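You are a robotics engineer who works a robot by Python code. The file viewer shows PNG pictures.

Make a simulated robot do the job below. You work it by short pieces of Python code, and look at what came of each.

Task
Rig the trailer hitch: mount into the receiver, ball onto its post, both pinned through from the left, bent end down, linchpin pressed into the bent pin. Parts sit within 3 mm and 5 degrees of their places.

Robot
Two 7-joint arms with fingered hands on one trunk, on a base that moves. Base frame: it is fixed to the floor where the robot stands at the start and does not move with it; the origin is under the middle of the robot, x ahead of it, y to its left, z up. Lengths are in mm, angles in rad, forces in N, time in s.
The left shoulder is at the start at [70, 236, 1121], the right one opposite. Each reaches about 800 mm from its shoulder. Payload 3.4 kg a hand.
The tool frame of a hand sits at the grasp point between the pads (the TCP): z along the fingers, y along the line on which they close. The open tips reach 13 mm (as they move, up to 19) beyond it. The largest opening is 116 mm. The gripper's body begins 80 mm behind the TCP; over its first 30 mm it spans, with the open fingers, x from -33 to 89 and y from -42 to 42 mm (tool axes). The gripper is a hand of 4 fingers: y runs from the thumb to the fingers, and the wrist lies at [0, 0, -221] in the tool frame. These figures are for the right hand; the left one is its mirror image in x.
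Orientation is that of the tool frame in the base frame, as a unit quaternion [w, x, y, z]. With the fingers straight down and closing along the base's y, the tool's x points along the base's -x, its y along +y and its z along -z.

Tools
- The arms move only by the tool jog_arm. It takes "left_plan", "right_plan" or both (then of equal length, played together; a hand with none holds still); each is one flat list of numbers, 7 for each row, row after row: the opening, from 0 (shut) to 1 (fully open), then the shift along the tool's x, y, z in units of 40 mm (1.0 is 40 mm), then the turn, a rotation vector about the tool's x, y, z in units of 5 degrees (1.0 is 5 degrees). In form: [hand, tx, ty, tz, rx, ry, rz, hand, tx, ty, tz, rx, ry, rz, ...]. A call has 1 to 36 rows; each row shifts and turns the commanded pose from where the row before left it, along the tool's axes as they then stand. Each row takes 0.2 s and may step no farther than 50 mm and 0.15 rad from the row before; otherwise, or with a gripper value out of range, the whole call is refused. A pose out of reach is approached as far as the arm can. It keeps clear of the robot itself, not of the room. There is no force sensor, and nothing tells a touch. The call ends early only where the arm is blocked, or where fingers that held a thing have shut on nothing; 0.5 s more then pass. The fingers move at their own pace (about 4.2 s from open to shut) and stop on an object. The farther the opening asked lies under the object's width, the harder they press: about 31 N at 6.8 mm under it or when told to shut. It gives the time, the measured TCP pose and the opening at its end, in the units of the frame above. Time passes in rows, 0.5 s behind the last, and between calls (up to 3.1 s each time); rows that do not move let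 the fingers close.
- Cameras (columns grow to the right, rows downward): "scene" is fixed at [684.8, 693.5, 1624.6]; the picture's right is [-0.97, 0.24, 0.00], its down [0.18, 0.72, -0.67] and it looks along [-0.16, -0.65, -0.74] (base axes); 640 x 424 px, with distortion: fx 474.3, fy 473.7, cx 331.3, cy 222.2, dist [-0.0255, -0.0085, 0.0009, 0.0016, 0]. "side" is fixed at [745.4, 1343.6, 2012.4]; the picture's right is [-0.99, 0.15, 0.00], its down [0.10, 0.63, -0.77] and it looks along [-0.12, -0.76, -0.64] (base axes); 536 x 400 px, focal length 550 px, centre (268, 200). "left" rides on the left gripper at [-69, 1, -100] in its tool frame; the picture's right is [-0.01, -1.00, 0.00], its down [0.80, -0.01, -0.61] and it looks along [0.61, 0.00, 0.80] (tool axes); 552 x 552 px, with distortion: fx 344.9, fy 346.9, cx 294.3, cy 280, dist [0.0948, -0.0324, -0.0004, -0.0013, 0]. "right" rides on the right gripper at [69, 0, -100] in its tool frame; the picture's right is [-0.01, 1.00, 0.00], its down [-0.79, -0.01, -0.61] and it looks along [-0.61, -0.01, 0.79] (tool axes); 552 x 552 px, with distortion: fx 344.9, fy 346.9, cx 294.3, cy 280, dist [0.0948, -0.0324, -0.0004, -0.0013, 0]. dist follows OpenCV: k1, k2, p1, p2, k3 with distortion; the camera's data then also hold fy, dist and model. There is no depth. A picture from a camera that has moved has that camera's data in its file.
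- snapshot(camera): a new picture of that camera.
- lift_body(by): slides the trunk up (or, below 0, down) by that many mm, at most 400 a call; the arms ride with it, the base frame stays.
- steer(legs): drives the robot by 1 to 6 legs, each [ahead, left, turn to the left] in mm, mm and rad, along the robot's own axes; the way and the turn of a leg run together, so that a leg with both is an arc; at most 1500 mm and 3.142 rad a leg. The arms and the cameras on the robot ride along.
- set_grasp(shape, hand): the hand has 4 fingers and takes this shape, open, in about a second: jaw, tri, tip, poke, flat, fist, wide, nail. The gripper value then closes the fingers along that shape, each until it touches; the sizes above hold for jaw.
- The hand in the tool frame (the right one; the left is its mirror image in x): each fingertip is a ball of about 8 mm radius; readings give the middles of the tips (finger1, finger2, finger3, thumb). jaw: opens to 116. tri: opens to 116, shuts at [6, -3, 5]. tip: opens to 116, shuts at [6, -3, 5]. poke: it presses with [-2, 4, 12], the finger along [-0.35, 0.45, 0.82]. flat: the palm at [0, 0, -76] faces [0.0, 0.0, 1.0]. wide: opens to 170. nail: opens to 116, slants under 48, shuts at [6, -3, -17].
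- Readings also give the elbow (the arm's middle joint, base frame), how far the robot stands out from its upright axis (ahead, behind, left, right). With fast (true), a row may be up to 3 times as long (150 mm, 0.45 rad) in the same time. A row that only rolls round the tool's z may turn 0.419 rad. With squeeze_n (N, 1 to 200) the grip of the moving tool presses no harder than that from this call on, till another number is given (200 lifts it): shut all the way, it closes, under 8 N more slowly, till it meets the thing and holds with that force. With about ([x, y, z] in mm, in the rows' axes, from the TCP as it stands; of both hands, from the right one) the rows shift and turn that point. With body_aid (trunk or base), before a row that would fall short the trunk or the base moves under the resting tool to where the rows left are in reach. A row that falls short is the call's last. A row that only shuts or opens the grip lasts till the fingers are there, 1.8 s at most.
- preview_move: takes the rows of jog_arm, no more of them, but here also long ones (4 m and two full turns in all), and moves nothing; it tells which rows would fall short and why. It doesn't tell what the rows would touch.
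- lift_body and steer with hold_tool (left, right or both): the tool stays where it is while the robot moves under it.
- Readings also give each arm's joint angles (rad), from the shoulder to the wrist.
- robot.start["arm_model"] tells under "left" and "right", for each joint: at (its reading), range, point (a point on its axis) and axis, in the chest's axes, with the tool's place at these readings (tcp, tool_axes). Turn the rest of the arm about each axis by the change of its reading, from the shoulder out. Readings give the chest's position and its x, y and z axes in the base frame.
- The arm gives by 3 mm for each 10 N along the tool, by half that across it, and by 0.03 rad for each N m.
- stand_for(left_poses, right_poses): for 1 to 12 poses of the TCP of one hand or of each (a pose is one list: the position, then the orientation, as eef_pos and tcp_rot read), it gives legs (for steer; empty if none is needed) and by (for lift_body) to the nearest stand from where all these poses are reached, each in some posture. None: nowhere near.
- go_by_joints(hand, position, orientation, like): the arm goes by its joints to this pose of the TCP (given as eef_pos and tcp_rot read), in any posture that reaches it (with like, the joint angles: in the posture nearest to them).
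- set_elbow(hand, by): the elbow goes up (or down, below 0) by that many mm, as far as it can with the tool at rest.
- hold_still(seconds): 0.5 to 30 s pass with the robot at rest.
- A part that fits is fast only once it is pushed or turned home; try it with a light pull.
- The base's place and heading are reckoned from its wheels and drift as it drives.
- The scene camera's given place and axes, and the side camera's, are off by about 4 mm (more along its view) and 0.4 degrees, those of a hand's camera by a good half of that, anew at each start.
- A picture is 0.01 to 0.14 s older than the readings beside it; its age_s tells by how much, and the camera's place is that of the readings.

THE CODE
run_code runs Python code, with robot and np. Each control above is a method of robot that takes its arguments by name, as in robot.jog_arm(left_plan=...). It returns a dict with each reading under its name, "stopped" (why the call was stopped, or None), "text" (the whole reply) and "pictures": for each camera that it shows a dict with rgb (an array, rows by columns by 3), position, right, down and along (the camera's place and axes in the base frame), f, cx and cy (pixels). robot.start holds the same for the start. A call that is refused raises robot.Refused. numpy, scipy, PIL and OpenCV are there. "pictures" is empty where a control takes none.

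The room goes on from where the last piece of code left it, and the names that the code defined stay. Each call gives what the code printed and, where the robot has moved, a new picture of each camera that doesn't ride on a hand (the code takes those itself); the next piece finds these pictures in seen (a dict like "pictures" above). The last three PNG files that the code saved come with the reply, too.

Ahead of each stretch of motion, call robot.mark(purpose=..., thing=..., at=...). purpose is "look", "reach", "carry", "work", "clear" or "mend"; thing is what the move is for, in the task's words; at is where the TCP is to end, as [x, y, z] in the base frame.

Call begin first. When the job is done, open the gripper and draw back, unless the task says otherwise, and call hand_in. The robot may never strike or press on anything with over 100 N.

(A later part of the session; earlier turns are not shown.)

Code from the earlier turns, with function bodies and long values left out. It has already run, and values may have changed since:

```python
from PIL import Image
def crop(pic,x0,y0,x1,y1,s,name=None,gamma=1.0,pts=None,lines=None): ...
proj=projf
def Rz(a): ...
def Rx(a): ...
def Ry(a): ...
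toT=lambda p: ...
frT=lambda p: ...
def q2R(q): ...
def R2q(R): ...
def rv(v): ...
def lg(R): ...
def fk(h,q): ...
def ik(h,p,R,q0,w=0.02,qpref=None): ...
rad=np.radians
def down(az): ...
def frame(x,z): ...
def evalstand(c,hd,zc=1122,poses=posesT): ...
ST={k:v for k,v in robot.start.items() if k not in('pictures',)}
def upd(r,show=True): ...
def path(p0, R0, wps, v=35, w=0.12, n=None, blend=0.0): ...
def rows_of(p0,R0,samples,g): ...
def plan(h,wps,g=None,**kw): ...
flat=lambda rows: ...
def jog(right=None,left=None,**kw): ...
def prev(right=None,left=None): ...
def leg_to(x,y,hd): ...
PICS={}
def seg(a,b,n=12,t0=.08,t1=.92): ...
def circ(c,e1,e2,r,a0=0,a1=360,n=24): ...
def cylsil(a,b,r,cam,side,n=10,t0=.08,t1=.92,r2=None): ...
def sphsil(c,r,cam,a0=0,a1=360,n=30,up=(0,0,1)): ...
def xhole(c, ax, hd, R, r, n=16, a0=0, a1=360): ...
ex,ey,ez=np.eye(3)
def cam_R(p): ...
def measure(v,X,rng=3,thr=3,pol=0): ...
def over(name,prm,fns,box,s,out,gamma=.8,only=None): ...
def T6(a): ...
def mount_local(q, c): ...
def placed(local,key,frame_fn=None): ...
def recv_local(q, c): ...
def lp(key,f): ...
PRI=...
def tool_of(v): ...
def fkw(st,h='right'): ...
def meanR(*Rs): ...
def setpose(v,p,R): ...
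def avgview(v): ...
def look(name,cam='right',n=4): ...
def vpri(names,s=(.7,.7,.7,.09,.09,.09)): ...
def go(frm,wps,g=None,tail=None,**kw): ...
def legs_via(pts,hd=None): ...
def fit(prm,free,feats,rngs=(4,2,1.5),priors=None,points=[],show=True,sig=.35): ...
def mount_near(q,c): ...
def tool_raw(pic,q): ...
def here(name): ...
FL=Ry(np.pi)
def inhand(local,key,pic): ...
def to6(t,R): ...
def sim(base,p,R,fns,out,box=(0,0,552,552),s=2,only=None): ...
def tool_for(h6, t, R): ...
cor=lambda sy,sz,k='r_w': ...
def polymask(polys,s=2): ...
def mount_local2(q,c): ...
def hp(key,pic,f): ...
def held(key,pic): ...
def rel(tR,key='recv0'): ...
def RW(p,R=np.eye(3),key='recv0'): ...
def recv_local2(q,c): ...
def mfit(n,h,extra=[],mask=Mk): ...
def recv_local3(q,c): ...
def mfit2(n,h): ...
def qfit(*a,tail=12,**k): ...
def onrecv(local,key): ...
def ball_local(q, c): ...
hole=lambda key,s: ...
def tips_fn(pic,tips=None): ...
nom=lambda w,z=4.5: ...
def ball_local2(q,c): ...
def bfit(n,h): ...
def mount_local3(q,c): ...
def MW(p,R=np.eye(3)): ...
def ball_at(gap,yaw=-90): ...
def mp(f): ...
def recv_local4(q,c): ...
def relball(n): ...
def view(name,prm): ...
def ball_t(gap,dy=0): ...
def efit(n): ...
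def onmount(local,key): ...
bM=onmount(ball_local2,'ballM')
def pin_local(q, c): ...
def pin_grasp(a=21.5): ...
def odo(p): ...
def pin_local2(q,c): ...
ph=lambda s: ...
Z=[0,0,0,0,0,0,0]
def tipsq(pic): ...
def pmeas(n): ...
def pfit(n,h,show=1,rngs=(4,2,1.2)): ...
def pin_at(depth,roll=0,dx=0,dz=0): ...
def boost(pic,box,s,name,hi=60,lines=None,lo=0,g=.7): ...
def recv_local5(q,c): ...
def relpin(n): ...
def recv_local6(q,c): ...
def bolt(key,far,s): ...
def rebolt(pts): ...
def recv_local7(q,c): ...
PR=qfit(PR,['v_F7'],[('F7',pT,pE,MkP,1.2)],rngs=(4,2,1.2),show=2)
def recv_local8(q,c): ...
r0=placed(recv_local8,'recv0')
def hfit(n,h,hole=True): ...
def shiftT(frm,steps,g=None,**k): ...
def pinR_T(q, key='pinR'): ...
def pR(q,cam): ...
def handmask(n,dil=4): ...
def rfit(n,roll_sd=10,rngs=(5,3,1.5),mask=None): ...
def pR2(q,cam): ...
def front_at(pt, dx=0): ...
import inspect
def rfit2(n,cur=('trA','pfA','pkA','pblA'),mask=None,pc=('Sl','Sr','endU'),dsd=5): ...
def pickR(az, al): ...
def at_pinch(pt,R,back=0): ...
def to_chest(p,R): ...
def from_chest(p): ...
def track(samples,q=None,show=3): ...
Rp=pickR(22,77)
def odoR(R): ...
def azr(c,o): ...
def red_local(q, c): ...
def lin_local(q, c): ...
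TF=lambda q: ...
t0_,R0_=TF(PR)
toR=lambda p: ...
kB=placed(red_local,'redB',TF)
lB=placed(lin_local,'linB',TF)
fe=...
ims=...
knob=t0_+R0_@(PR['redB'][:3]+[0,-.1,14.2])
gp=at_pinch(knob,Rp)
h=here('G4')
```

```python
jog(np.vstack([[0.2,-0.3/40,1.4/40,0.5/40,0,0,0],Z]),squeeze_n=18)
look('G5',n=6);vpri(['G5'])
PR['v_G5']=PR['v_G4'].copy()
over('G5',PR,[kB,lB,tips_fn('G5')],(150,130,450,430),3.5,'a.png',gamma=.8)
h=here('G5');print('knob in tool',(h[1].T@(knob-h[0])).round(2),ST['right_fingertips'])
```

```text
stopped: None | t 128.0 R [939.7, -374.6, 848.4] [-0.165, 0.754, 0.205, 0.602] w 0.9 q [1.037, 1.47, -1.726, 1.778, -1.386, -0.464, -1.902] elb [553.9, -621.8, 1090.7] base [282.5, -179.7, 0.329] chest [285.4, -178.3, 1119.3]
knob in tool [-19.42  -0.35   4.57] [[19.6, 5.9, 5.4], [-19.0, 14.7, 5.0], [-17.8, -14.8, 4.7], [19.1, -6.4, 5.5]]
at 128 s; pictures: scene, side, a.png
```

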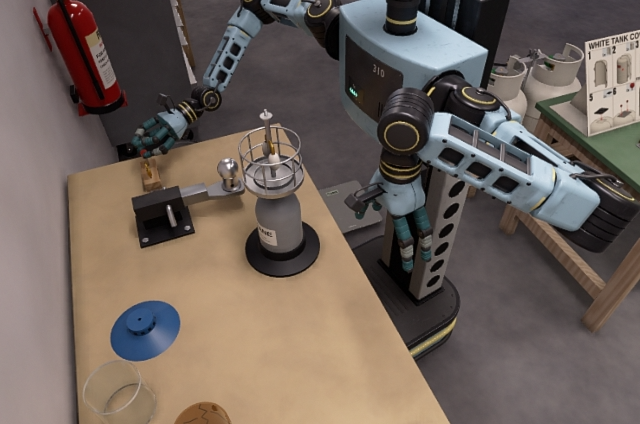

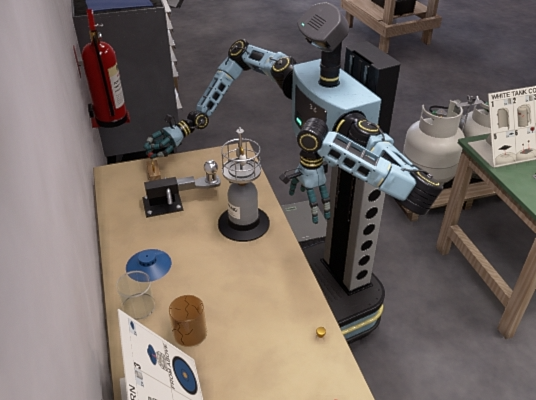

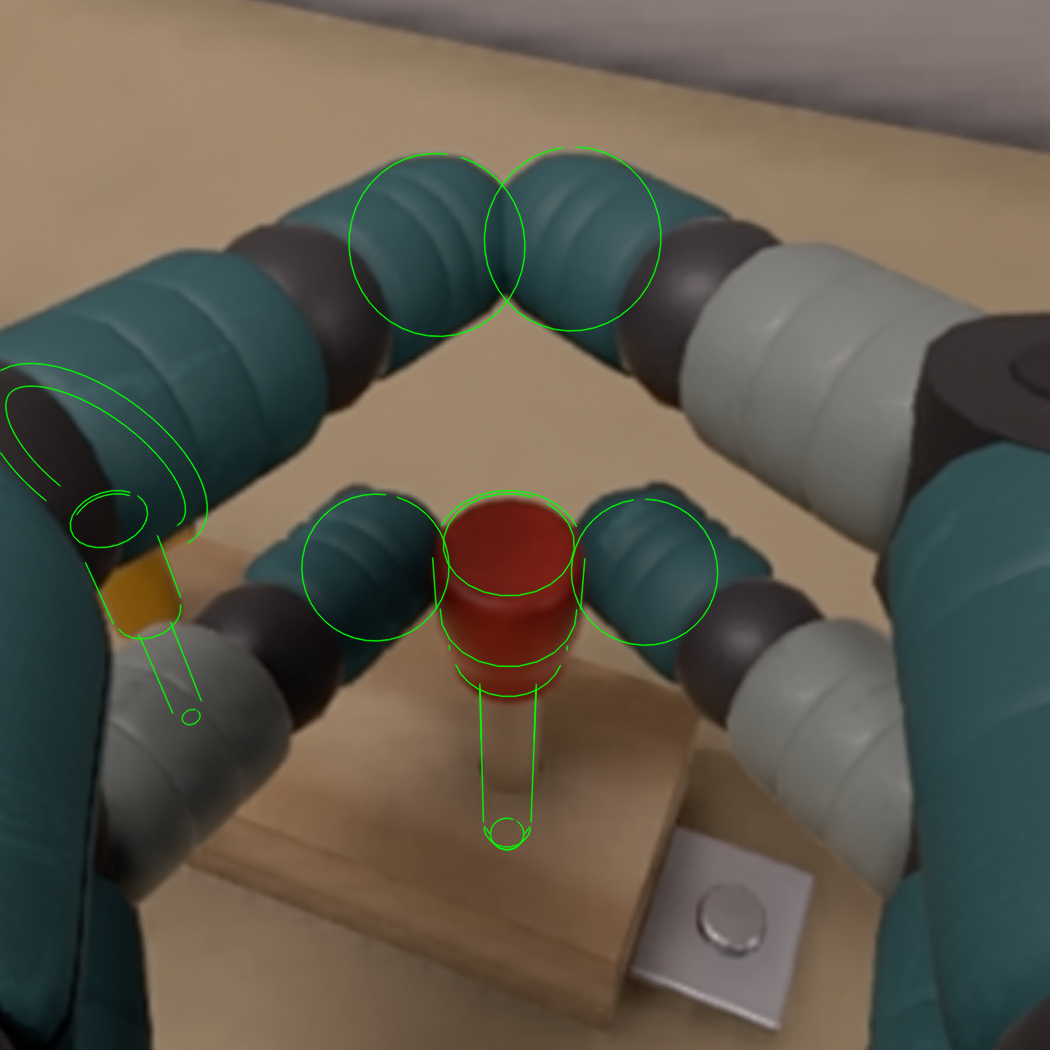

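```python
robot.mark(purpose='carry',thing='ball pin',at=odo(frT([-120,55,844])))
shiftT(h,[[0,0,3],[0,0,9],[0,0,17],[0,0,26],[0,0,37],[0,0,50],[0,0,60]],0)
look('G6',n=8);vpri(['G6'])
crop(PICS['G6'],150,150,450,450,3.5,'a.png',gamma=.8);print(ST['right_fingertips'])
print(FL)
```

```text
stopped: None | t 130.0 R [939.0, -375.7, 908.1] [-0.165, 0.754, 0.205, 0.602] w 3.8 q [1.101, 1.595, -1.635, 1.918, -1.225, -0.321, -2.042] elb [534.2, -632.7, 1109.1] base [282.5, -179.7, 0.329] chest [285.5, -178.4, 1119.3]
[[19.1, 5.7, 4.2], [-19.0, 14.7, 5.0], [-17.8, -14.8, 4.7], [18.6, -7.4, 4.2]]
[[-1.  0.  0.]
 [ 0.  1.  0.]
 [-0.  0. -1.]]
at 130 s; pictures: scene, side, a.png
```

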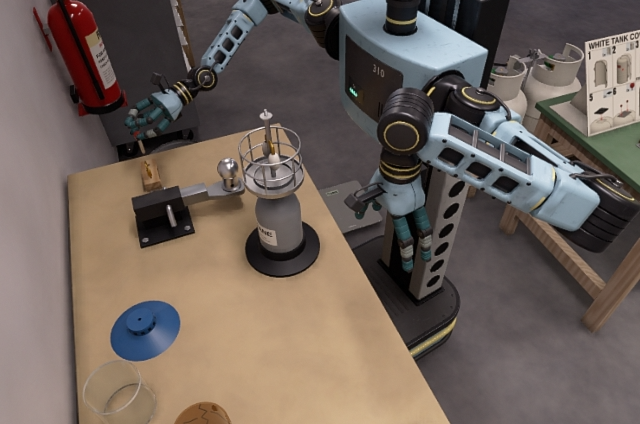

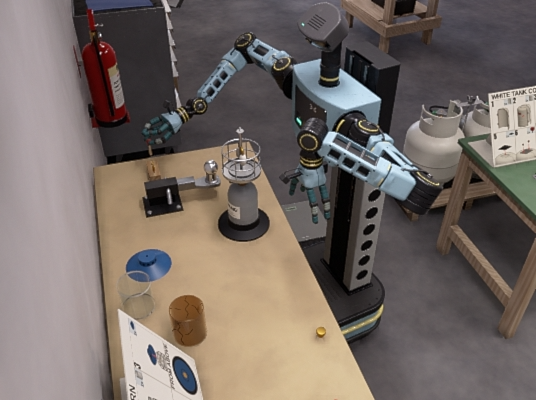

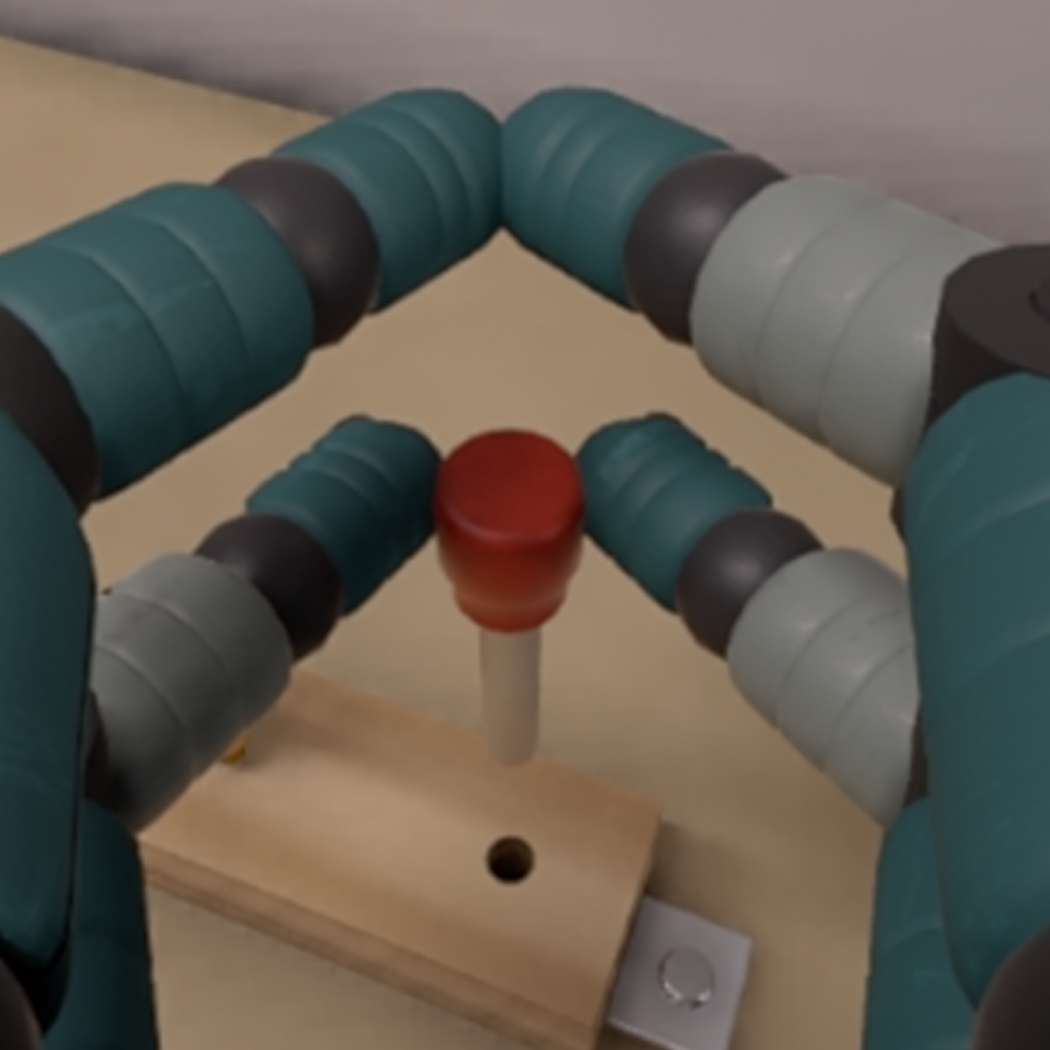

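```python
def kh_T(a):
    # pose of the red pin in the tool frame: place of the pinched point, pitch, yaw
    b,g=rad(a[3]),rad(a[4]);d=np.array([-np.cos(b)*np.cos(g),np.sin(g),np.sin(b)*np.cos(g)]);R=frame([0,0,1],-d)
    return np.array(a[:3])+14.2*d,R
def kH(pic,key=None):
    key=key or 'k'+pic
    def fn(q,cam):
        p,R=tool_raw(pic,q);t,Rk=kh_T(q[key]);t,Rk=p+R@t,R@Rk
        return {k:v@Rk.T+t for k,v in red_local(q,Rk.T@(cam-t)).items()}
    return fn
def kW(pic):
    p,R=here(pic);t,Rk=kh_T(PR['k'+pic]);return p+R@t,R@Rk
PR['v_G6']=PR['v_G4'].copy()
PR['kG6']=np.array([-19.4,-.1,3.6,14.2,0.]);PRI['kG6']=(PR['kG6'].copy(),[.4,1,1,.6,2]);PR['k_L']=45.;PRI['k_L']=(45,5);PR['k_tl']=2.;PR['k_tr']=2.7
PR.update(fit(PR,['kG6','k_L','k_sr'],[('G6',kH('G6'),['topF','botN','Sl','Sr','Cl','Cr','shN'],None,1.0)],rngs=(4,2,1.2),show=1))
a=over('G6',PR,[kH('G6')],(260,260,330,385),8,None,gamma=.8);b=crop(PICS['G6'],260,260,330,385,8,gamma=.8)
Image.fromarray(np.hstack([a,b])).save('a.png')
look('SG6','scene',n=8)
a=over('SG6',PR,[kH('G6')],(115,115,175,185),9,None,gamma=.8,only=['Sl','Sr','tip','top']);b=crop(PICS['SG6'],115,115,175,185,9,gamma=.8)
Image.fromarray(np.hstack([a,b])).save('b.png')
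```

```text
kG6 [-19.7   -0.19   3.43  14.4   -0.17] +- [0.25 0.05 0.34 0.47 0.07]
k_L 43.62 +- [0.81]; k_sr 3.91 +- [0.03]; 
G6 topF:0.01/0.12(14) botN:-0.07/0.22(12) Sl:-0.04/0.17(20) Sr:0.02/0.22(24) Cl:0.23/0.17(3) Cr:-0.47/0.21(3) shN:0.16/0.34(10)
at 130 s; pictures: a.png, b.png
```

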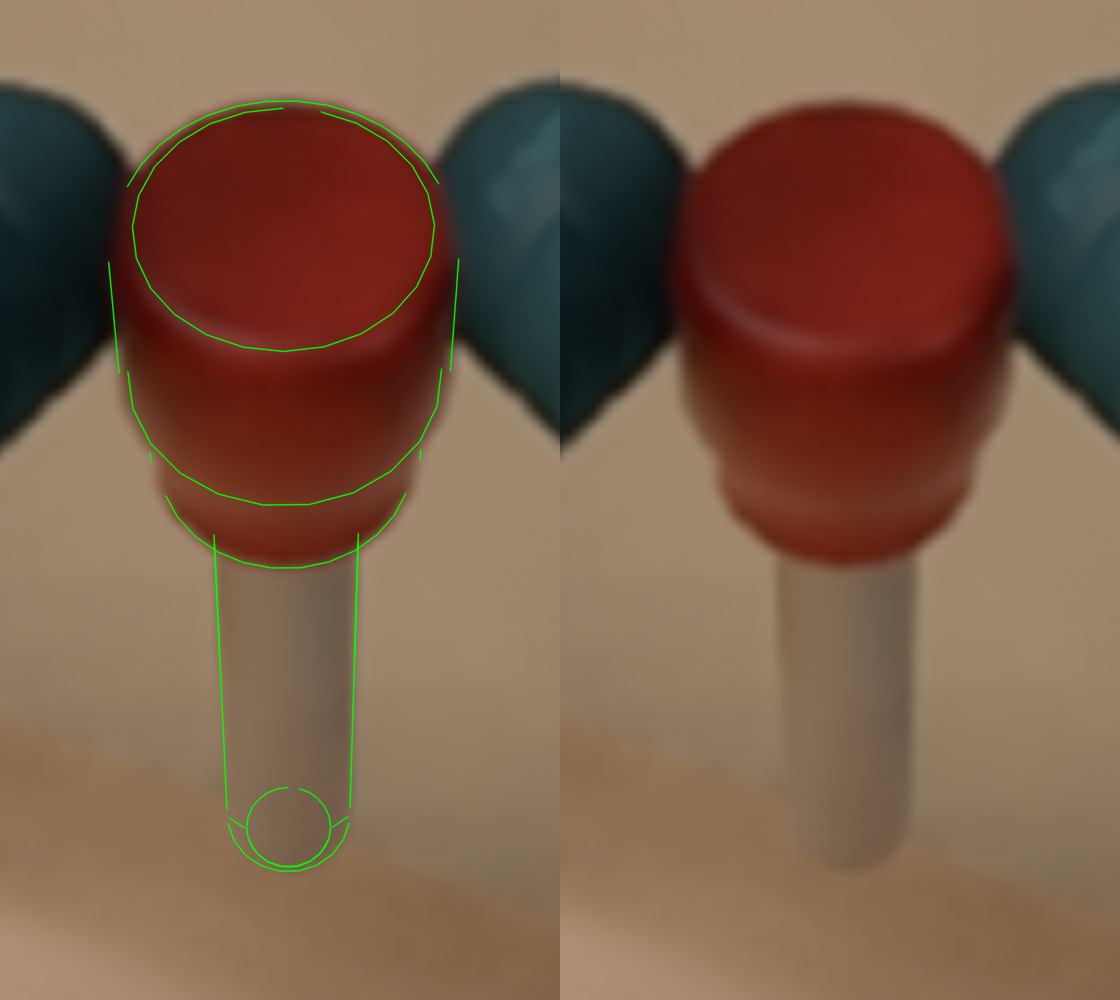

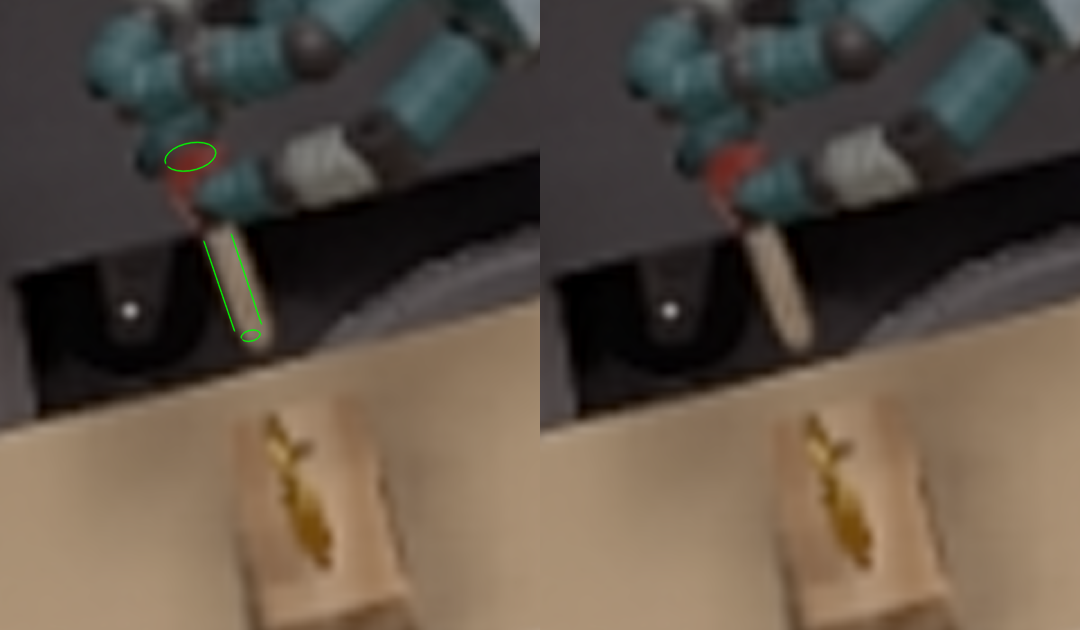

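```python
def hand_caps(g=14.7):
    C=[]
    for sx,gy in((-19,g),(19,6.5)):
        for sy in(-1,1):
            P_=[np.array([sx,sy*gy,4.7]),np.array([sx,sy*(gy+10),-17]),np.array([sx,sy*(gy+30),-45]),np.array([sx,sy*30,-90])]
            C+=[(P_[0],P_[1],8.3),(P_[1],P_[2],10),(P_[2],P_[3],13)]
    C+=[(np.array([75,-30,-108]),np.array([75,30,-108]),16),(np.array([0,0,-115]),np.array([0,0,-225]),44)]
    return C
def hand_fn(pic):
    def fn(q,c):
        p,R=tool_raw(pic,q);D={}
        for i,(a,b,r) in enumerate(hand_caps()):
            for s in(-1,1): D['c%d%d'%(i,s)]=cylsil(p+R@a,p+R@b,r,c,s,2,0,1)
            if i==12:
                D['e1']=sphsil(p+R@a,r,c);D['e2']=sphsil(p+R@b,r,c)
        return D
    return fn
a=over('SG6',PR,[hand_fn('G6')],(120,55,220,155),6,None,gamma=.6)
b=over('SF14',PR,[hand_fn('F14')],(120,160,220,260),6,None,gamma=.6)
Image.fromarray(np.hstack([a,b])).save('a.png')
a=crop(PICS['SG6'],120,55,220,155,6,None,gamma=.6)
b=crop(PICS['SF14'],120,160,220,260,6,None,gamma=.6)
Image.fromarray(np.hstack([a,b])).save('b.png')
```

```text
at 130 s; pictures: a.png, b.png
```

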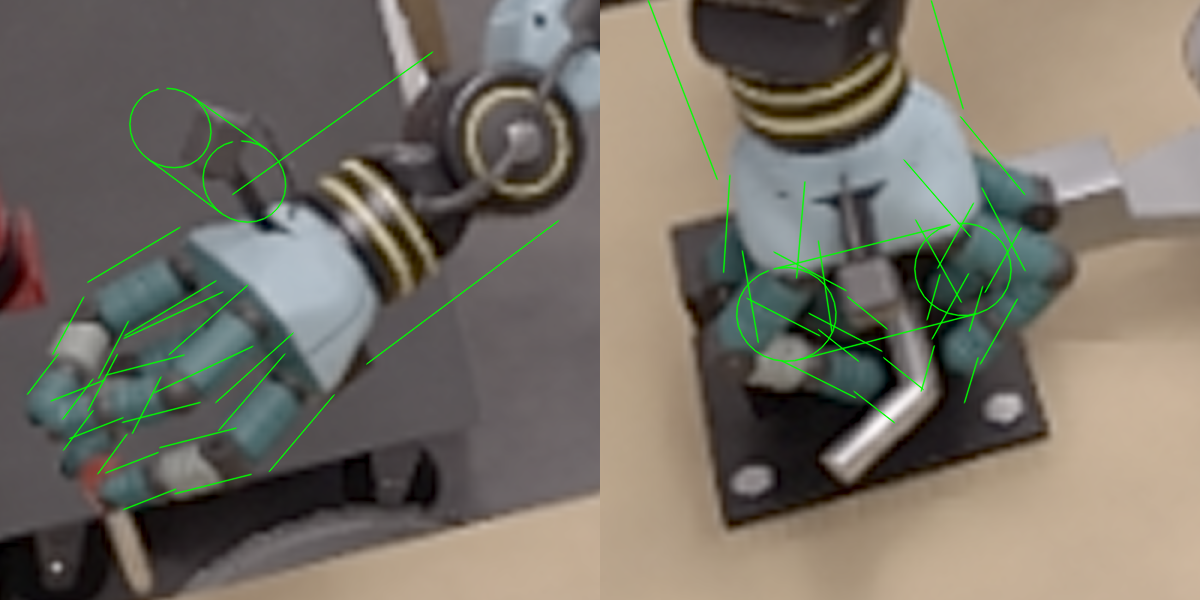

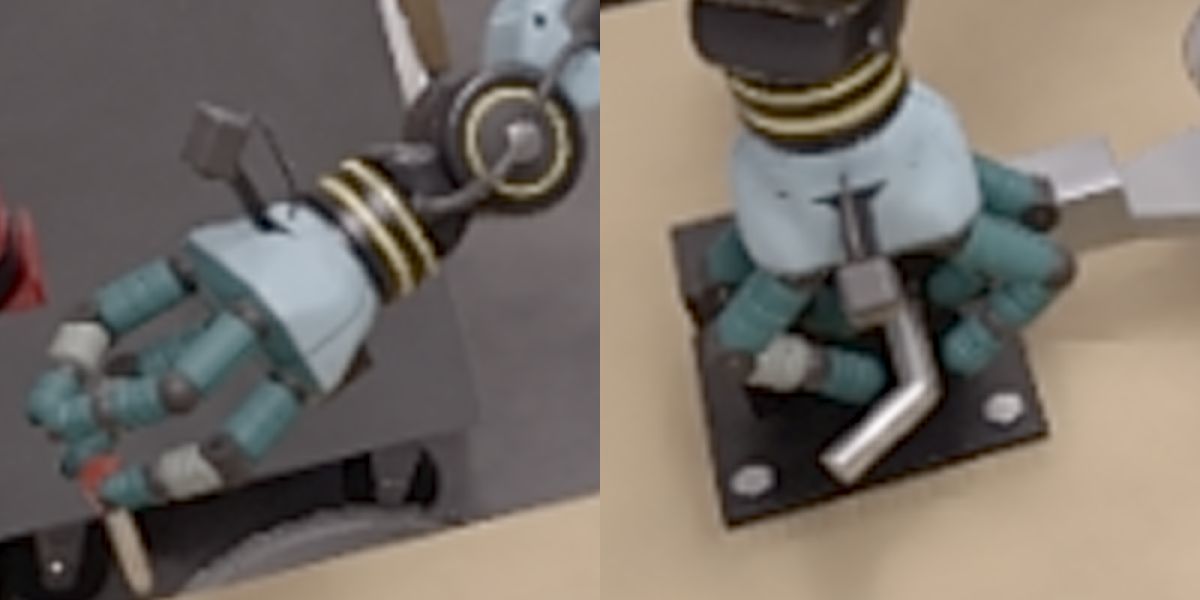

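```python
def hand_caps(g=14.7):
    C=[]
    for sx,gy in((-19,g),(19,6.5)):
        for sy in(-1,1):
            P_=[np.array([sx,sy*gy,4.7]),np.array([sx,sy*(gy+12),-15]),np.array([sx,sy*(gy*.6+36),-38]),np.array([sx,sy*30,-88])]
            C+=[(P_[0],P_[1],8.5),(P_[1],P_[2],10),(P_[2],P_[3],11.5)]
    C+=[(np.array([76,-1,-109]),np.array([76,1,-109]),17),(np.array([0,-15,-110]),np.array([0,15,-110]),40),(np.array([0,0,-125]),np.array([0,0,-221]),40)]
    return C
def hand_sph(p,R):
    S=[]
    for i,(a,b,r) in enumerate(hand_caps()):
        for u in np.linspace(0,1,6): S.append((*(R0_.T@(p+R@(a+(b-a)*u)-t0_)+[0,0,t0_[2]]),r,i))
    return np.array(S)
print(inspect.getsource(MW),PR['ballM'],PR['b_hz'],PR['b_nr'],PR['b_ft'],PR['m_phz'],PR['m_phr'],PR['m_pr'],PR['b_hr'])
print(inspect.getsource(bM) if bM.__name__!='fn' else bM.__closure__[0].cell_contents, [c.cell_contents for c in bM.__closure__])
```

```text
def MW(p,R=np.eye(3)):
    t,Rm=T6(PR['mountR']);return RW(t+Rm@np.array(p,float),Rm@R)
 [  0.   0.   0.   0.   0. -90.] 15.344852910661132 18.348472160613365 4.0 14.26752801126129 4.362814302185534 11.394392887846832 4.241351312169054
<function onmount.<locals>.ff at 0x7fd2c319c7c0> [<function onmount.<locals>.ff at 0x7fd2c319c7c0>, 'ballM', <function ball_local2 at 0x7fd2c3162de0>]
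at 130 s; pictures: none, as the robot has not moved
```

```python
bff=bM.__closure__[0].cell_contents
def ballW(q=None):
    q=q or PR;t,R=bff(q);tb,Rb=T6(q['ballM']);return t+R@tb,R@Rb
tb_,Rb_=ballW();tm_,Rm_=bff(PR)
print('ball base',toR(tb_)+[0,0,t0_[2]],(R0_.T@Rm_).round(3))
hole=tb_+Rb_[:,2]*PR['b_hz']
def k_tool(kh,ytip,lean,dx=0,dz=0):
    # tool pose that puts the pin's tip ytip left of the ball's axis, on the hole's axis
    t,Rk=kh_T(kh);Rw=Rm_@Ry(rad(lean))@frame([0,0,-1],[0,1,0]);R=Rw@Rk.T
    return hole+Rm_@[dx,ytip+PR['k_L'],dz]-R@t,R
def clear(p,R):
    S=hand_sph(p,R);d=np.hypot(S[:,0]+184,S[:,1]-191)
    lan=np.minimum(d-52,np.hypot(np.maximum(d-64,0),np.maximum(np.maximum(950-S[:,2],S[:,2]-1075),0)))-S[:,3]
    bc=toR(tb_)+[0,0,t0_[2]];bl=np.linalg.norm(S[:,:3]-bc-[0,0,53.6],axis=1)-25.2-S[:,3]
    pl=np.hypot(np.maximum(np.abs(S[:,1]-bc[1])-26.9,0),np.maximum(S[:,2]-np.where(S[:,0]>-60,854,bc[2]),0))-S[:,3]
    return {k:(round(float(v.min()),1),int(S[v.argmin(),4])) for k,v in dict(lantern=lan,ball=bl,plate=pl).items()}
PR.update(k_L=46.,k_tl=4.5,k_tr=2.)
for lean in(10,15,20,25,30):
    for yt in(30,18,-10,18.35-46):
        pose=k_tool(PR['kG6'],yt,lean);q,ep,er,pts=ik('right',*to_chest(*pose),np.array([1.45,.4,-1.55,1.3,-1.5,1.8,-2.1]))
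        print(lean,round(yt),clear(*pose),q.round(2),round(ep,1),toT(from_chest(pts[5])))
```

```text
ball base [-120.00872845    0.0545481   828.55529287] [[ 1.    -0.004 -0.015]
 [ 0.004  1.     0.006]
 [ 0.015 -0.006  1.   ]]
10 30 {'lantern': (-20.1, 13), 'ball': (64.8, 1), 'plate': (56.3, 3)} [ 1.41  0.2  -1.58  1.4  -1.61  1.79 -1.78] 0.0 [ -87.3  167.3 1053. ]
10 18 {'lantern': (-12.0, 13), 'ball': (53.3, 1), 'plate': (44.5, 3)} [ 1.41  0.25 -1.58  1.44 -1.61  1.79 -1.78] 0.0 [ -87.2  155.3 1053.1]
10 -10 {'lantern': (9.0, 12), 'ball': (27.5, 1), 'plate': (17.9, 3)} [ 1.41  0.35 -1.58  1.54 -1.61  1.79 -1.78] 0.0 [ -87.2  127.3 1053.3]
10 -28 {'lantern': (13.5, 12), 'ball': (12.5, 1), 'plate': (4.4, 3)} [ 1.41  0.41 -1.58  1.6  -1.61  1.79 -1.79] 0.0 [ -87.1  109.6 1053.4]
15 30 {'lantern': (-12.7, 13), 'ball': (64.0, 1), 'plate': (56.1, 3)} [ 1.41  0.18 -1.58  1.31 -1.54  1.81 -1.85] 0.0 [ -69.1  167.3 1049.3]
15 18 {'lantern': (-5.3, 13), 'ball': (52.5, 1), 'plate': (44.3, 3)} [ 1.41  0.22 -1.58  1.36 -1.54  1.81 -1.85] 0.0 [ -69.1  155.3 1049.3]
15 -10 {'lantern': (15.0, 13), 'ball': (26.3, 1), 'plate': (17.3, 3)} [ 1.41  0.33 -1.58  1.46 -1.54  1.81 -1.85] 0.0 [ -69.   127.3 1049.5]
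15 -28 {'lantern': (19.2, 12), 'ball': (10.9, 1), 'plate': (3.4, 3)} [ 1.41  0.39 -1.58  1.52 -1.55  1.81 -1.86] 0.0 [ -68.9  109.7 1049.6]
20 30 {'lantern': (-5.0, 13), 'ball': (63.3, 1), 'plate': (55.9, 3)} [ 1.41  0.15 -1.58  1.21 -1.48  1.84 -1.93] 0.0 [ -51.3  167.3 1043.9]
20 18 {'lantern': (1.9, 13), 'ball': (51.7, 1), 'plate': (44.0, 3)} [ 1.41  0.2  -1.58  1.26 -1.48  1.83 -1.92] 0.0 [ -51.3  155.3 1044. ]
20 -10 {'lantern': (21.0, 13), 'ball': (25.2, 1), 'plate': (16.9, 3)} [ 1.41  0.3  -1.58  1.37 -1.48  1.83 -1.92] 0.0 [ -51.2  127.3 1044.2]
20 -28 {'lantern': (25.5, 12), 'ball': (9.4, 1), 'plate': (2.3, 3)} [ 1.41  0.36 -1.58  1.43 -1.48  1.83 -1.92] 0.0 [ -51.1  109.7 1044.3]
25 30 {'lantern': (2.4, 8), 'ball': (62.7, 1), 'plate': (55.7, 3)} [ 1.4   0.11 -1.58  1.1  -1.43  1.87 -2.  ] 0.0 [ -34.1  167.3 1037.1]
25 18 {'lantern': (9.3, 13), 'ball': (51.0, 1), 'plate': (43.8, 3)} [ 1.4   0.16 -1.58  1.15 -1.43  1.87 -1.99] 0.0 [ -34.   155.3 1037.1]
25 -10 {'lantern': (27.3, 13), 'ball': (24.2, 1), 'plate': (16.5, 3)} [ 1.4   0.27 -1.58  1.27 -1.42  1.87 -1.99] 0.0 [ -33.9  127.3 1037.3]
25 -28 {'lantern': (32.2, 12), 'ball': (8.1, 1), 'plate': (1.4, 3)} [ 1.4   0.33 -1.59  1.33 -1.43  1.86 -1.99] 0.0 [ -33.9  109.7 1037.4]
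30 30 {'lantern': (4.8, 8), 'ball': (62.2, 1), 'plate': (55.6, 3)} [ 1.39  0.07 -1.58  0.98 -1.38  1.91 -2.08] 0.0 [ -17.5  167.3 1028.7]
30 18 {'lantern': (14.5, 8), 'ball': (50.4, 1), 'plate': (43.7, 3)} [ 1.39  0.12 -1.58  1.04 -1.38  1.91 -2.07] 0.0 [ -17.4  155.3 1028.8]
30 -10 {'lantern': (33.9, 13), 'ball': (23.3, 1), 'plate': (16.2, 3)} [ 1.39  0.23 -1.59  1.16 -1.37  1.91 -2.06] 0.0 [ -17.3  127.3 1029. ]
30 -28 {'lantern': (39.2, 12), 'ball': (6.8, 1), 'plate': (0.6, 3)} [ 1.39  0.29 -1.59  1.22 -1.37  1.9  -2.06] 0.0 [ -17.3  109.7 1029.1]
at 130 s; pictures: none, as the robot has not moved
```

```python
def lan_fn(q,c):
    x,y=q['lan'];o=t0_+R0_@[x,y,0];P_=lambda z:np.array([o[0],o[1],z]);C={}
    for k,n in((1,'l'),(-1,'r')): C['b'+n]=cylsil(P_(800),P_(900),q['lan_r'],c,k,12,0,1)
    C['foot']=circ(P_(762),ex,ey,q['lan_f'],n=48);C['c1']=circ(P_(q['lan_z1']),ex,ey,q['lan_c'],n=48);C['c2']=circ(P_(q['lan_z2']),ex,ey,q['lan_c'],n=48);C['ax']=seg(P_(960),P_(1150),5,0,1)
    return C
PR.update(lan=np.array([-184.,191]),lan_r=50.,lan_f=88.,lan_c=62.,lan_z1=965.,lan_z2=1070.)
lp_=frT([-184,191,830]);good=[]
for n in PICS:
    if PICS[n].get('cam','right') in('right','left'):
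        try:
            v=view(n,PR);d=lp_-v['position'];uv=proj(v,lp_[None])[0]
            if d@v['along']/np.linalg.norm(d)>.72: good.append((n,uv.round()))
        except Exception as e: pass
print(good)
look('DG6','side',n=6)
a=over('SG6',PR,[lan_fn],(205,100,345,290),4,None,gamma=.7);b=over('DG6',PR,[lan_fn],(195,120,290,249),4*190/129,None,gamma=.7)
Image.fromarray(np.hstack([a[:755],b[:755]])).save('a.png')
```

```text
[('R0', array([520., 256.])), ('R1', array([536., 378.])), ('B1', array([300., 496.])), ('B10', array([581., 307.])), ('E1', array([465., 410.])), ('E2', array([365., 385.])), ('E3', array([368., 383.])), ('E4', array([381., 446.])), ('E5', array([382., 452.])), ('E6', array([383., 456.]))]
at 130 s; pictures: a.png
```

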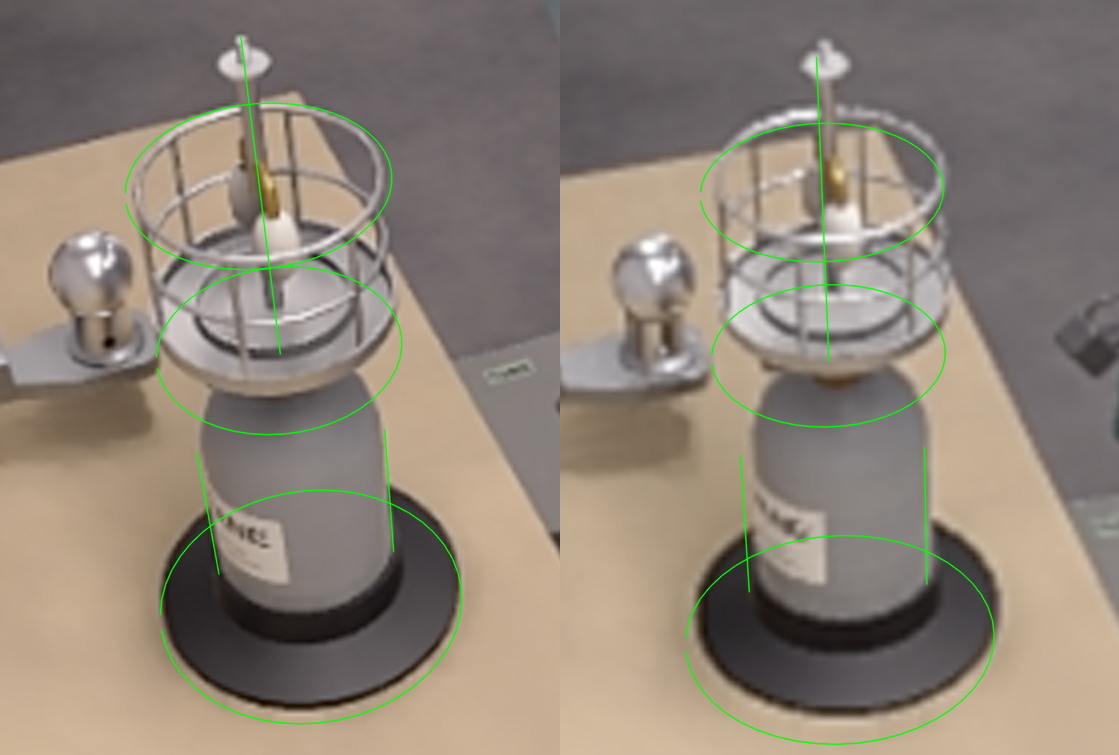

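```python
PR.update(lan=np.array([-184.,188]),lan_r=48.,lan_z1=1000.,lan_c=60.)
a=over('R0',PR,[lan_fn],(350,150,552,500),2.6,None,gamma=.7);b=over('E1',PR,[lan_fn],(300,200,552,550),2.6,None,gamma=.7)
Image.fromarray(np.hstack([a,b])).save('a.png')
print([n for n in PICS if PICS[n].get('cam')=='left'])
look('LG6','left');crop(PICS['LG6'],0,0,552,552,1.6,'b.png',gamma=.7)
crop(PICS['DG6'],210,160,270,205,16,'c.png',gamma=.7);
```

```text
['L0']
at 130 s; pictures: a.png, b.png, c.png
```

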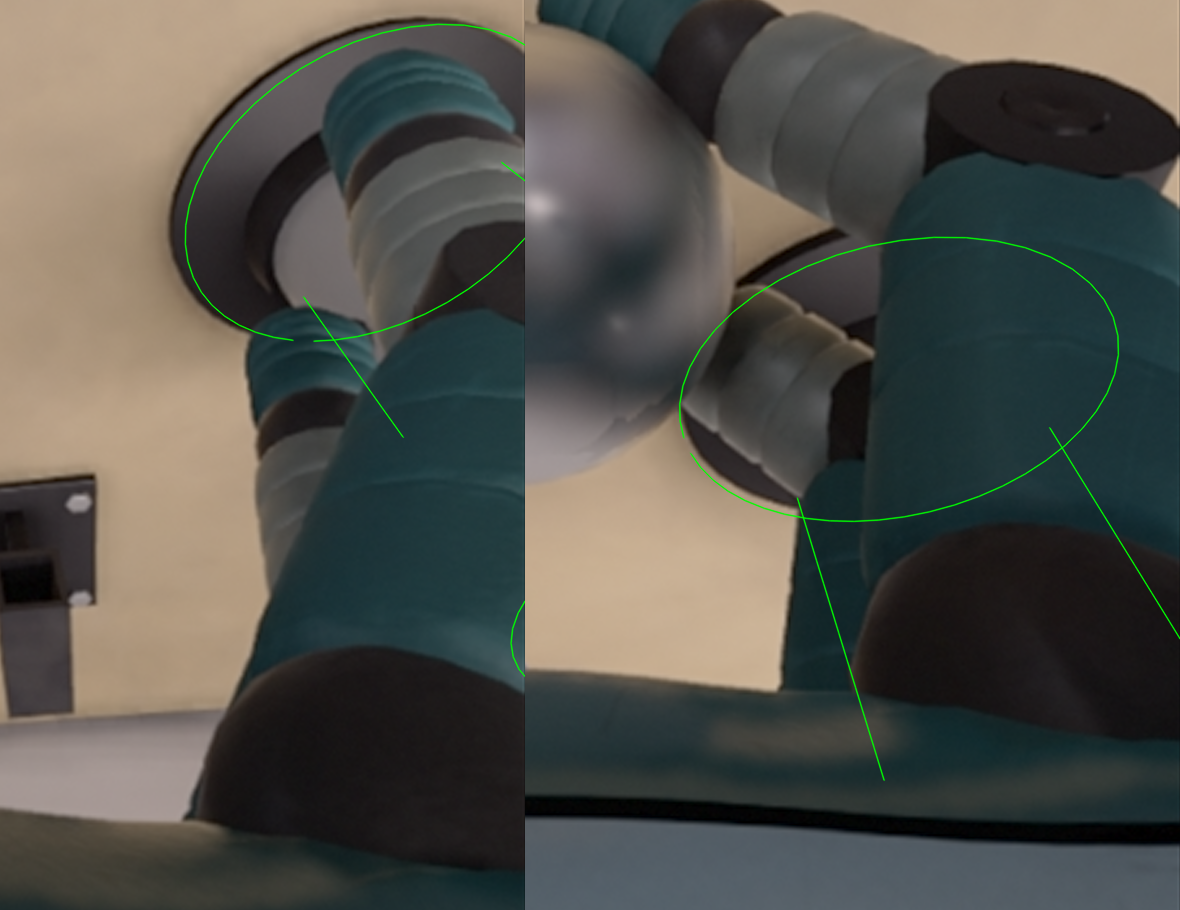

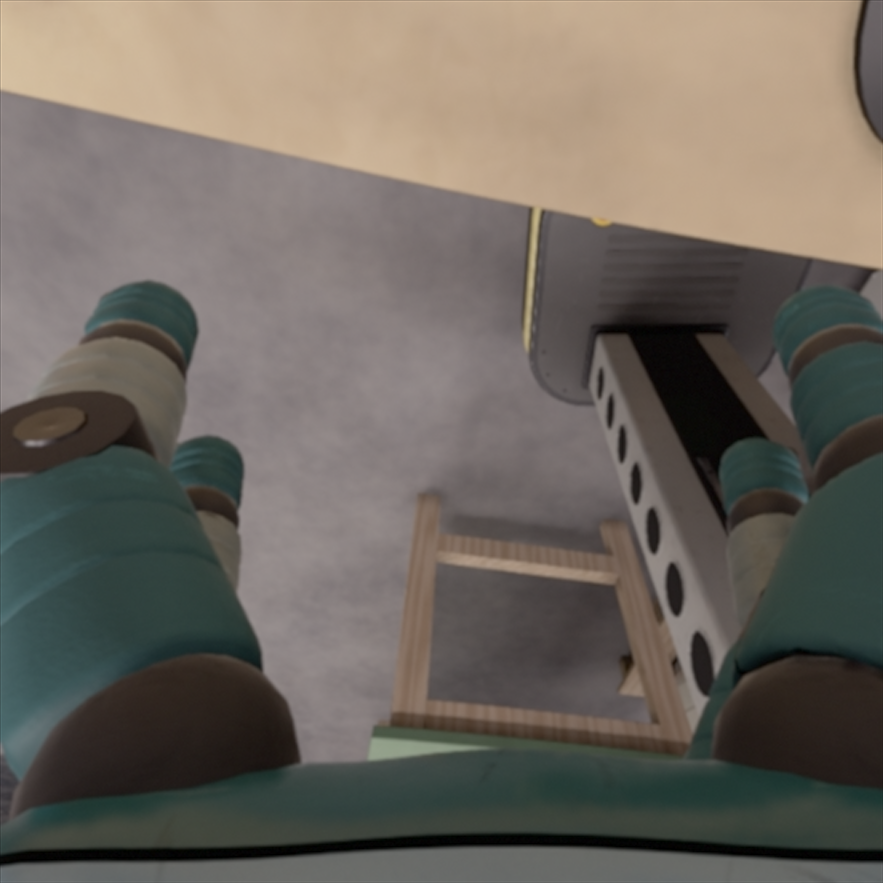

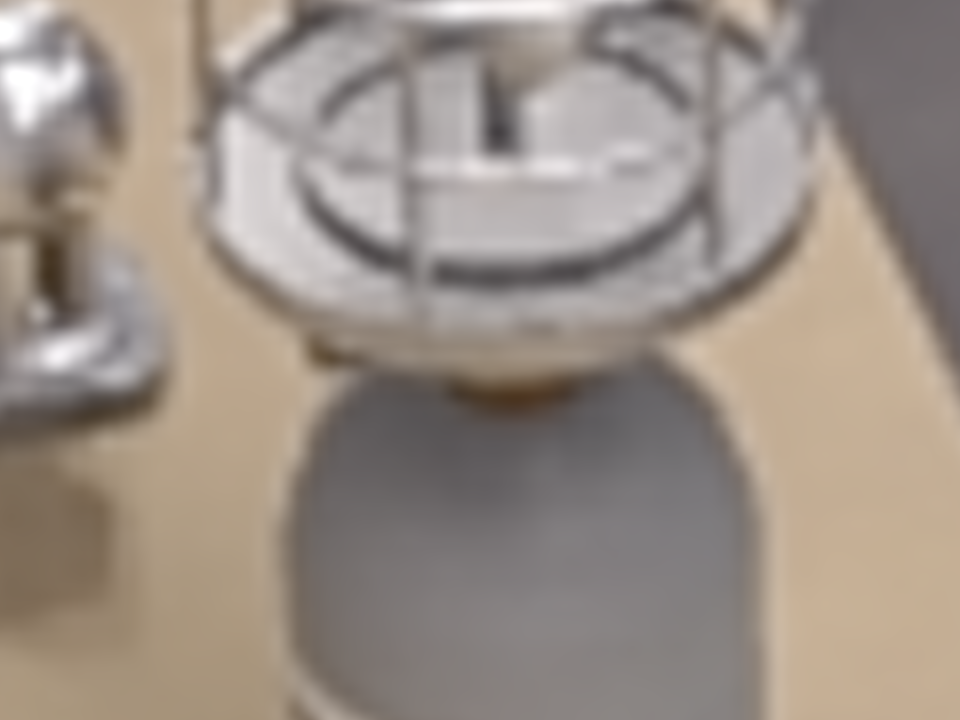

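```python
_hc=hand_caps
def hand_caps(g=14.7):
    C=_hc(g)[:13]
    C+=[(np.array([sx*19,sy*28,-92]),np.array([sx*12,sy*14,-140]),15) for sx in(-1,1) for sy in(-1,1)]+[(np.array([0,0,-135]),np.array([0,0,-190]),34),(np.array([0,0,-215]),np.array([0,0,-221]),48)]
    return C
def clear(p,R,fore=None):
    S=hand_sph(p,R)
    if fore is not None: S=np.vstack([S]+[[*(toR(fore[0]+(fore[1]-fore[0])*u)+[0,0,t0_[2]]),50,99] for u in np.linspace(0,1,12)])
    d=np.hypot(S[:,0]+185,S[:,1]-187)
    lan=np.minimum(np.hypot(d-49,np.maximum(S[:,2]-1150,0)),np.hypot(np.maximum(d-62,0),np.maximum(np.maximum(975-S[:,2],S[:,2]-1078),0)))-S[:,3]
    bc=toR(tb_)+[0,0,t0_[2]];bl=np.linalg.norm(S[:,:3]-bc-[0,0,53.6],axis=1)-25.2-S[:,3]
    pl=np.hypot(np.maximum(np.abs(S[:,1]-bc[1])-26.9,0),np.maximum(S[:,2]-np.where(S[:,0]>-60,854,bc[2]),0))-S[:,3]
    return {k:(round(float(v.min()),1),int(S[v.argmin(),4])) for k,v in dict(lantern=lan,ball=bl,plate=pl).items()}
tk,Rk=kh_T(PR['kG6']);ktip=tk-Rk[:,2]*PR['k_L']
m1=(frT([20,-170,965]),pickR(36,25));qa=np.array(ST['right_joint angles'])
qb,ep,er,pts=ik('right',*to_chest(*m1),np.array([1.45,1.5,-1.42,1.95,-1.55,1.1,-1.7]));print(qa,qb.round(2),ep)
for u in np.linspace(0,1,9):
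    p_,R_,pts=fk('right',qa+(qb-qa)*u);print(round(u,2),toT(from_chest(p_)).round(),'tip',toT(from_chest(p_+R_@ktip)).round())
m2=(frT([-5,40,950]),pickR(75,5));m3=k_tool(PR['kG6'],50,22,dx=75,dz=45);m4=k_tool(PR['kG6'],29,25,dx=12,dz=3)
sm=path(*m1,[m2,m3,m4],v=34,w=.11,blend=1.2);q=qb
for p_,R_ in sm:
    q,ep,er,pts=ik('right',*to_chest(p_,R_),q);print(toT(p_).round(),'tip',toT(p_+R_@ktip).round(),clear(p_,R_,(from_chest(pts[3]),from_chest(pts[5]))),q.round(2))
for yt in(22,18): print(clear(*k_tool(PR['kG6'],yt,25)))
```

```text
[ 1.101  1.595 -1.635  1.918 -1.225 -0.321 -2.042] [ 1.51  1.34 -1.37  1.82 -1.56  1.28 -1.54] 0.004538510621261243
0.0 [  62. -218.  909.] tip [  63. -217.  829.]
0.12 [  65. -188.  911.] tip [  58. -188.  831.]
0.25 [  64. -165.  913.] tip [  49. -168.  834.]
0.38 [  60. -149.  916.] tip [  38. -158.  839.]
0.5 [  54. -140.  920.] tip [  25. -155.  847.]
0.62 [  47. -139.  927.] tip [  12. -160.  858.]
0.75 [  39. -144.  936.] tip [  -2. -171.  873.]
0.88 [  30. -155.  949.] tip [ -16. -187.  892.]
1.0 [  20. -170.  965.] tip [ -31. -207.  915.]
[  19. -160.  964.] tip [ -32. -199.  916.] {'lantern': (289.3, 8), 'ball': (163.8, 2), 'plate': (154.1, 6)} [ 1.52  1.31 -1.37  1.82 -1.56  1.3  -1.55]
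[  16. -138.  963.] tip [ -32. -182.  916.] {'lantern': (268.7, 8), 'ball': (148.6, 2), 'plate': (136.9, 6)} [ 1.52  1.25 -1.37  1.81 -1.57  1.34 -1.57]
[  13. -108.  961.] tip [ -33. -159.  918.] {'lantern': (241.6, 8), 'ball': (130.0, 2), 'plate': (116.9, 6)} [ 1.53  1.15 -1.37  1.79 -1.57  1.4  -1.59]
[  9. -79. 958.] tip [ -32. -135.  919.] {'lantern': (215.2, 8), 'ball': (113.8, 2), 'plate': (101.8, 6)} [ 1.53  1.05 -1.37  1.75 -1.57  1.45 -1.62]
[  6. -50. 956.] tip [ -31. -111.  920.] {'lantern': (189.4, 8), 'ball': (100.4, 1), 'plate': (89.4, 0)} [ 1.54  0.94 -1.38  1.7  -1.57  1.5  -1.66]
[  2. -21. 954.] tip [-30. -87. 922.] {'lantern': (164.5, 8), 'ball': (89.6, 1), 'plate': (83.4, 0)} [ 1.55  0.83 -1.38  1.64 -1.57  1.55 -1.7 ]
[ -1.   8. 952.] tip [-28. -62. 923.] {'lantern': (140.8, 8), 'ball': (83.5, 0), 'plate': (82.1, 0)} [ 1.55  0.71 -1.39  1.56 -1.57  1.6  -1.75]
[ -6.  34. 947.] tip [-28. -39. 922.] {'lantern': (120.3, 8), 'ball': (80.0, 0), 'plate': (78.4, 3)} [ 1.55  0.6  -1.4   1.47 -1.57  1.65 -1.81]
[-12.  54. 939.] tip [-30. -21. 919.] {'lantern': (103.1, 8), 'ball': (77.5, 0), 'plate': (71.2, 3)} [ 1.55  0.48 -1.41  1.36 -1.56  1.7  -1.87]
[-19.  71. 929.] tip [-34.  -6. 914.] {'lantern': (88.5, 8), 'ball': (75.0, 0), 'plate': (64.2, 3)} [ 1.54  0.37 -1.43  1.24 -1.54  1.76 -1.93]
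[-27.  87. 918.] tip [-38.   9. 907.] {'lantern': (75.8, 8), 'ball': (75.5, 0), 'plate': (61.8, 3)} [ 1.53  0.25 -1.45  1.09 -1.54  1.82 -2.01]
[-34. 104. 906.] tip [-41.  24. 901.] {'lantern': (65.8, 8), 'ball': (79.4, 0), 'plate': (64.8, 3)} [ 1.51  0.11 -1.46  0.91 -1.54  1.88 -2.1 ]
[-44. 118. 895.] tip [-46.  38. 894.] {'lantern': (58.6, 8), 'ball': (83.6, 0), 'plate': (70.5, 3)} [ 1.49 -0.03 -1.47  0.71 -1.57  1.93 -2.21]
[-59. 123. 881.] tip [-59.  43. 882.] {'lantern': (45.4, 99), 'ball': (80.1, 0), 'plate': (70.8, 3)} [ 1.46 -0.08 -1.49  0.66 -1.57  1.96 -2.24]
[-81. 120. 864.] tip [-80.  40. 866.] {'lantern': (28.8, 8), 'ball': (69.8, 0), 'plate': (67.0, 3)} [ 1.42 -0.02 -1.5   0.81 -1.53  1.95 -2.16]
[-100.  113.  851.] tip [-100.   33.  853.] {'lantern': (16.3, 8), 'ball': (62.5, 0), 'plate': (59.7, 3)} [ 1.39  0.06 -1.52  0.97 -1.5   1.92 -2.08]
[-110.  110.  845.] tip [-109.   30.  847.] {'lantern': (11.7, 8), 'ball': (60.0, 1), 'plate': (55.3, 3)} [ 1.38  0.09 -1.53  1.03 -1.49  1.91 -2.04]
{'lantern': (9.2, 8), 'ball': (54.9, 1), 'plate': (47.8, 3)}
{'lantern': (12.5, 8), 'ball': (51.0, 1), 'plate': (43.8, 3)}
at 130 s; pictures: none, as the robot has not moved
```

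```python
for tgt_ in ((frT([-15,-215,985]),pickR(32,30)),(frT([-30,-200,985]),pickR(34,35))):
    qb,ep,er,pts=ik('right',*to_chest(*tgt_),np.array([1.45,1.6,-1.42,2.05,-1.55,1.1,-1.7]));print(qb.round(2),ep)
    for u in np.linspace(0,1,7):
        p_,R_,pts=fk('right',qa+(qb-qa)*u);print(round(u,2),toT(from_chest(p_)).round(),'tip',toT(from_chest(p_+R_@ktip)).round())
def hand_fn(pic):
    def fn(q,c):
        p,R=tool_raw(pic,q);D={}
        for i,(a,b,r) in enumerate(hand_caps()[:12]):
            if i%3<2: D['e%d'%i]=sphsil(p+R@b,r+1 if i%3 else r,c)
        return D
    return fn
over('G6',PR,[hand_fn('G6')],(0,120,552,460),2,'a.png',gamma=.6);
a=over('SG6',PR,[hand_fn('G6')],(120,85,190,155),10,'b.png',gamma=.6)
```

```text
[ 1.52  1.6  -1.35  1.99 -1.5   1.21 -1.56] 0.0015475680383250658
0.0 [  62. -218.  909.] tip [  63. -217.  829.]
0.17 [  61. -190.  920.] tip [  52. -191.  840.]
0.33 [  52. -173.  930.] tip [  34. -178.  852.]
0.5 [  40. -168.  941.] tip [  13. -180.  866.]
0.67 [  24. -174.  953.] tip [ -11. -193.  883.]
0.83 [   6. -190.  967.] tip [ -36. -216.  904.]
1.0 [ -15. -215.  985.] tip [ -65. -246.  930.]
[ 1.51  1.69 -1.36  2.1  -1.49  1.09 -1.57] 0.0021795888385413215
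0.0 [  62. -218.  909.] tip [  63. -217.  829.]
0.17 [  57. -190.  923.] tip [  50. -190.  844.]
0.33 [  46. -172.  936.] tip [  30. -176.  858.]
0.5 [  30. -164.  948.] tip [   6. -174.  872.]
0.67 [  12. -166.  959.] tip [ -19. -183.  887.]
0.83 [  -8. -179.  971.] tip [ -46. -203.  905.]
1.0 [ -30. -200.  985.] tip [ -74. -230.  925.]
at 130 s; pictures: a.png, b.png
```

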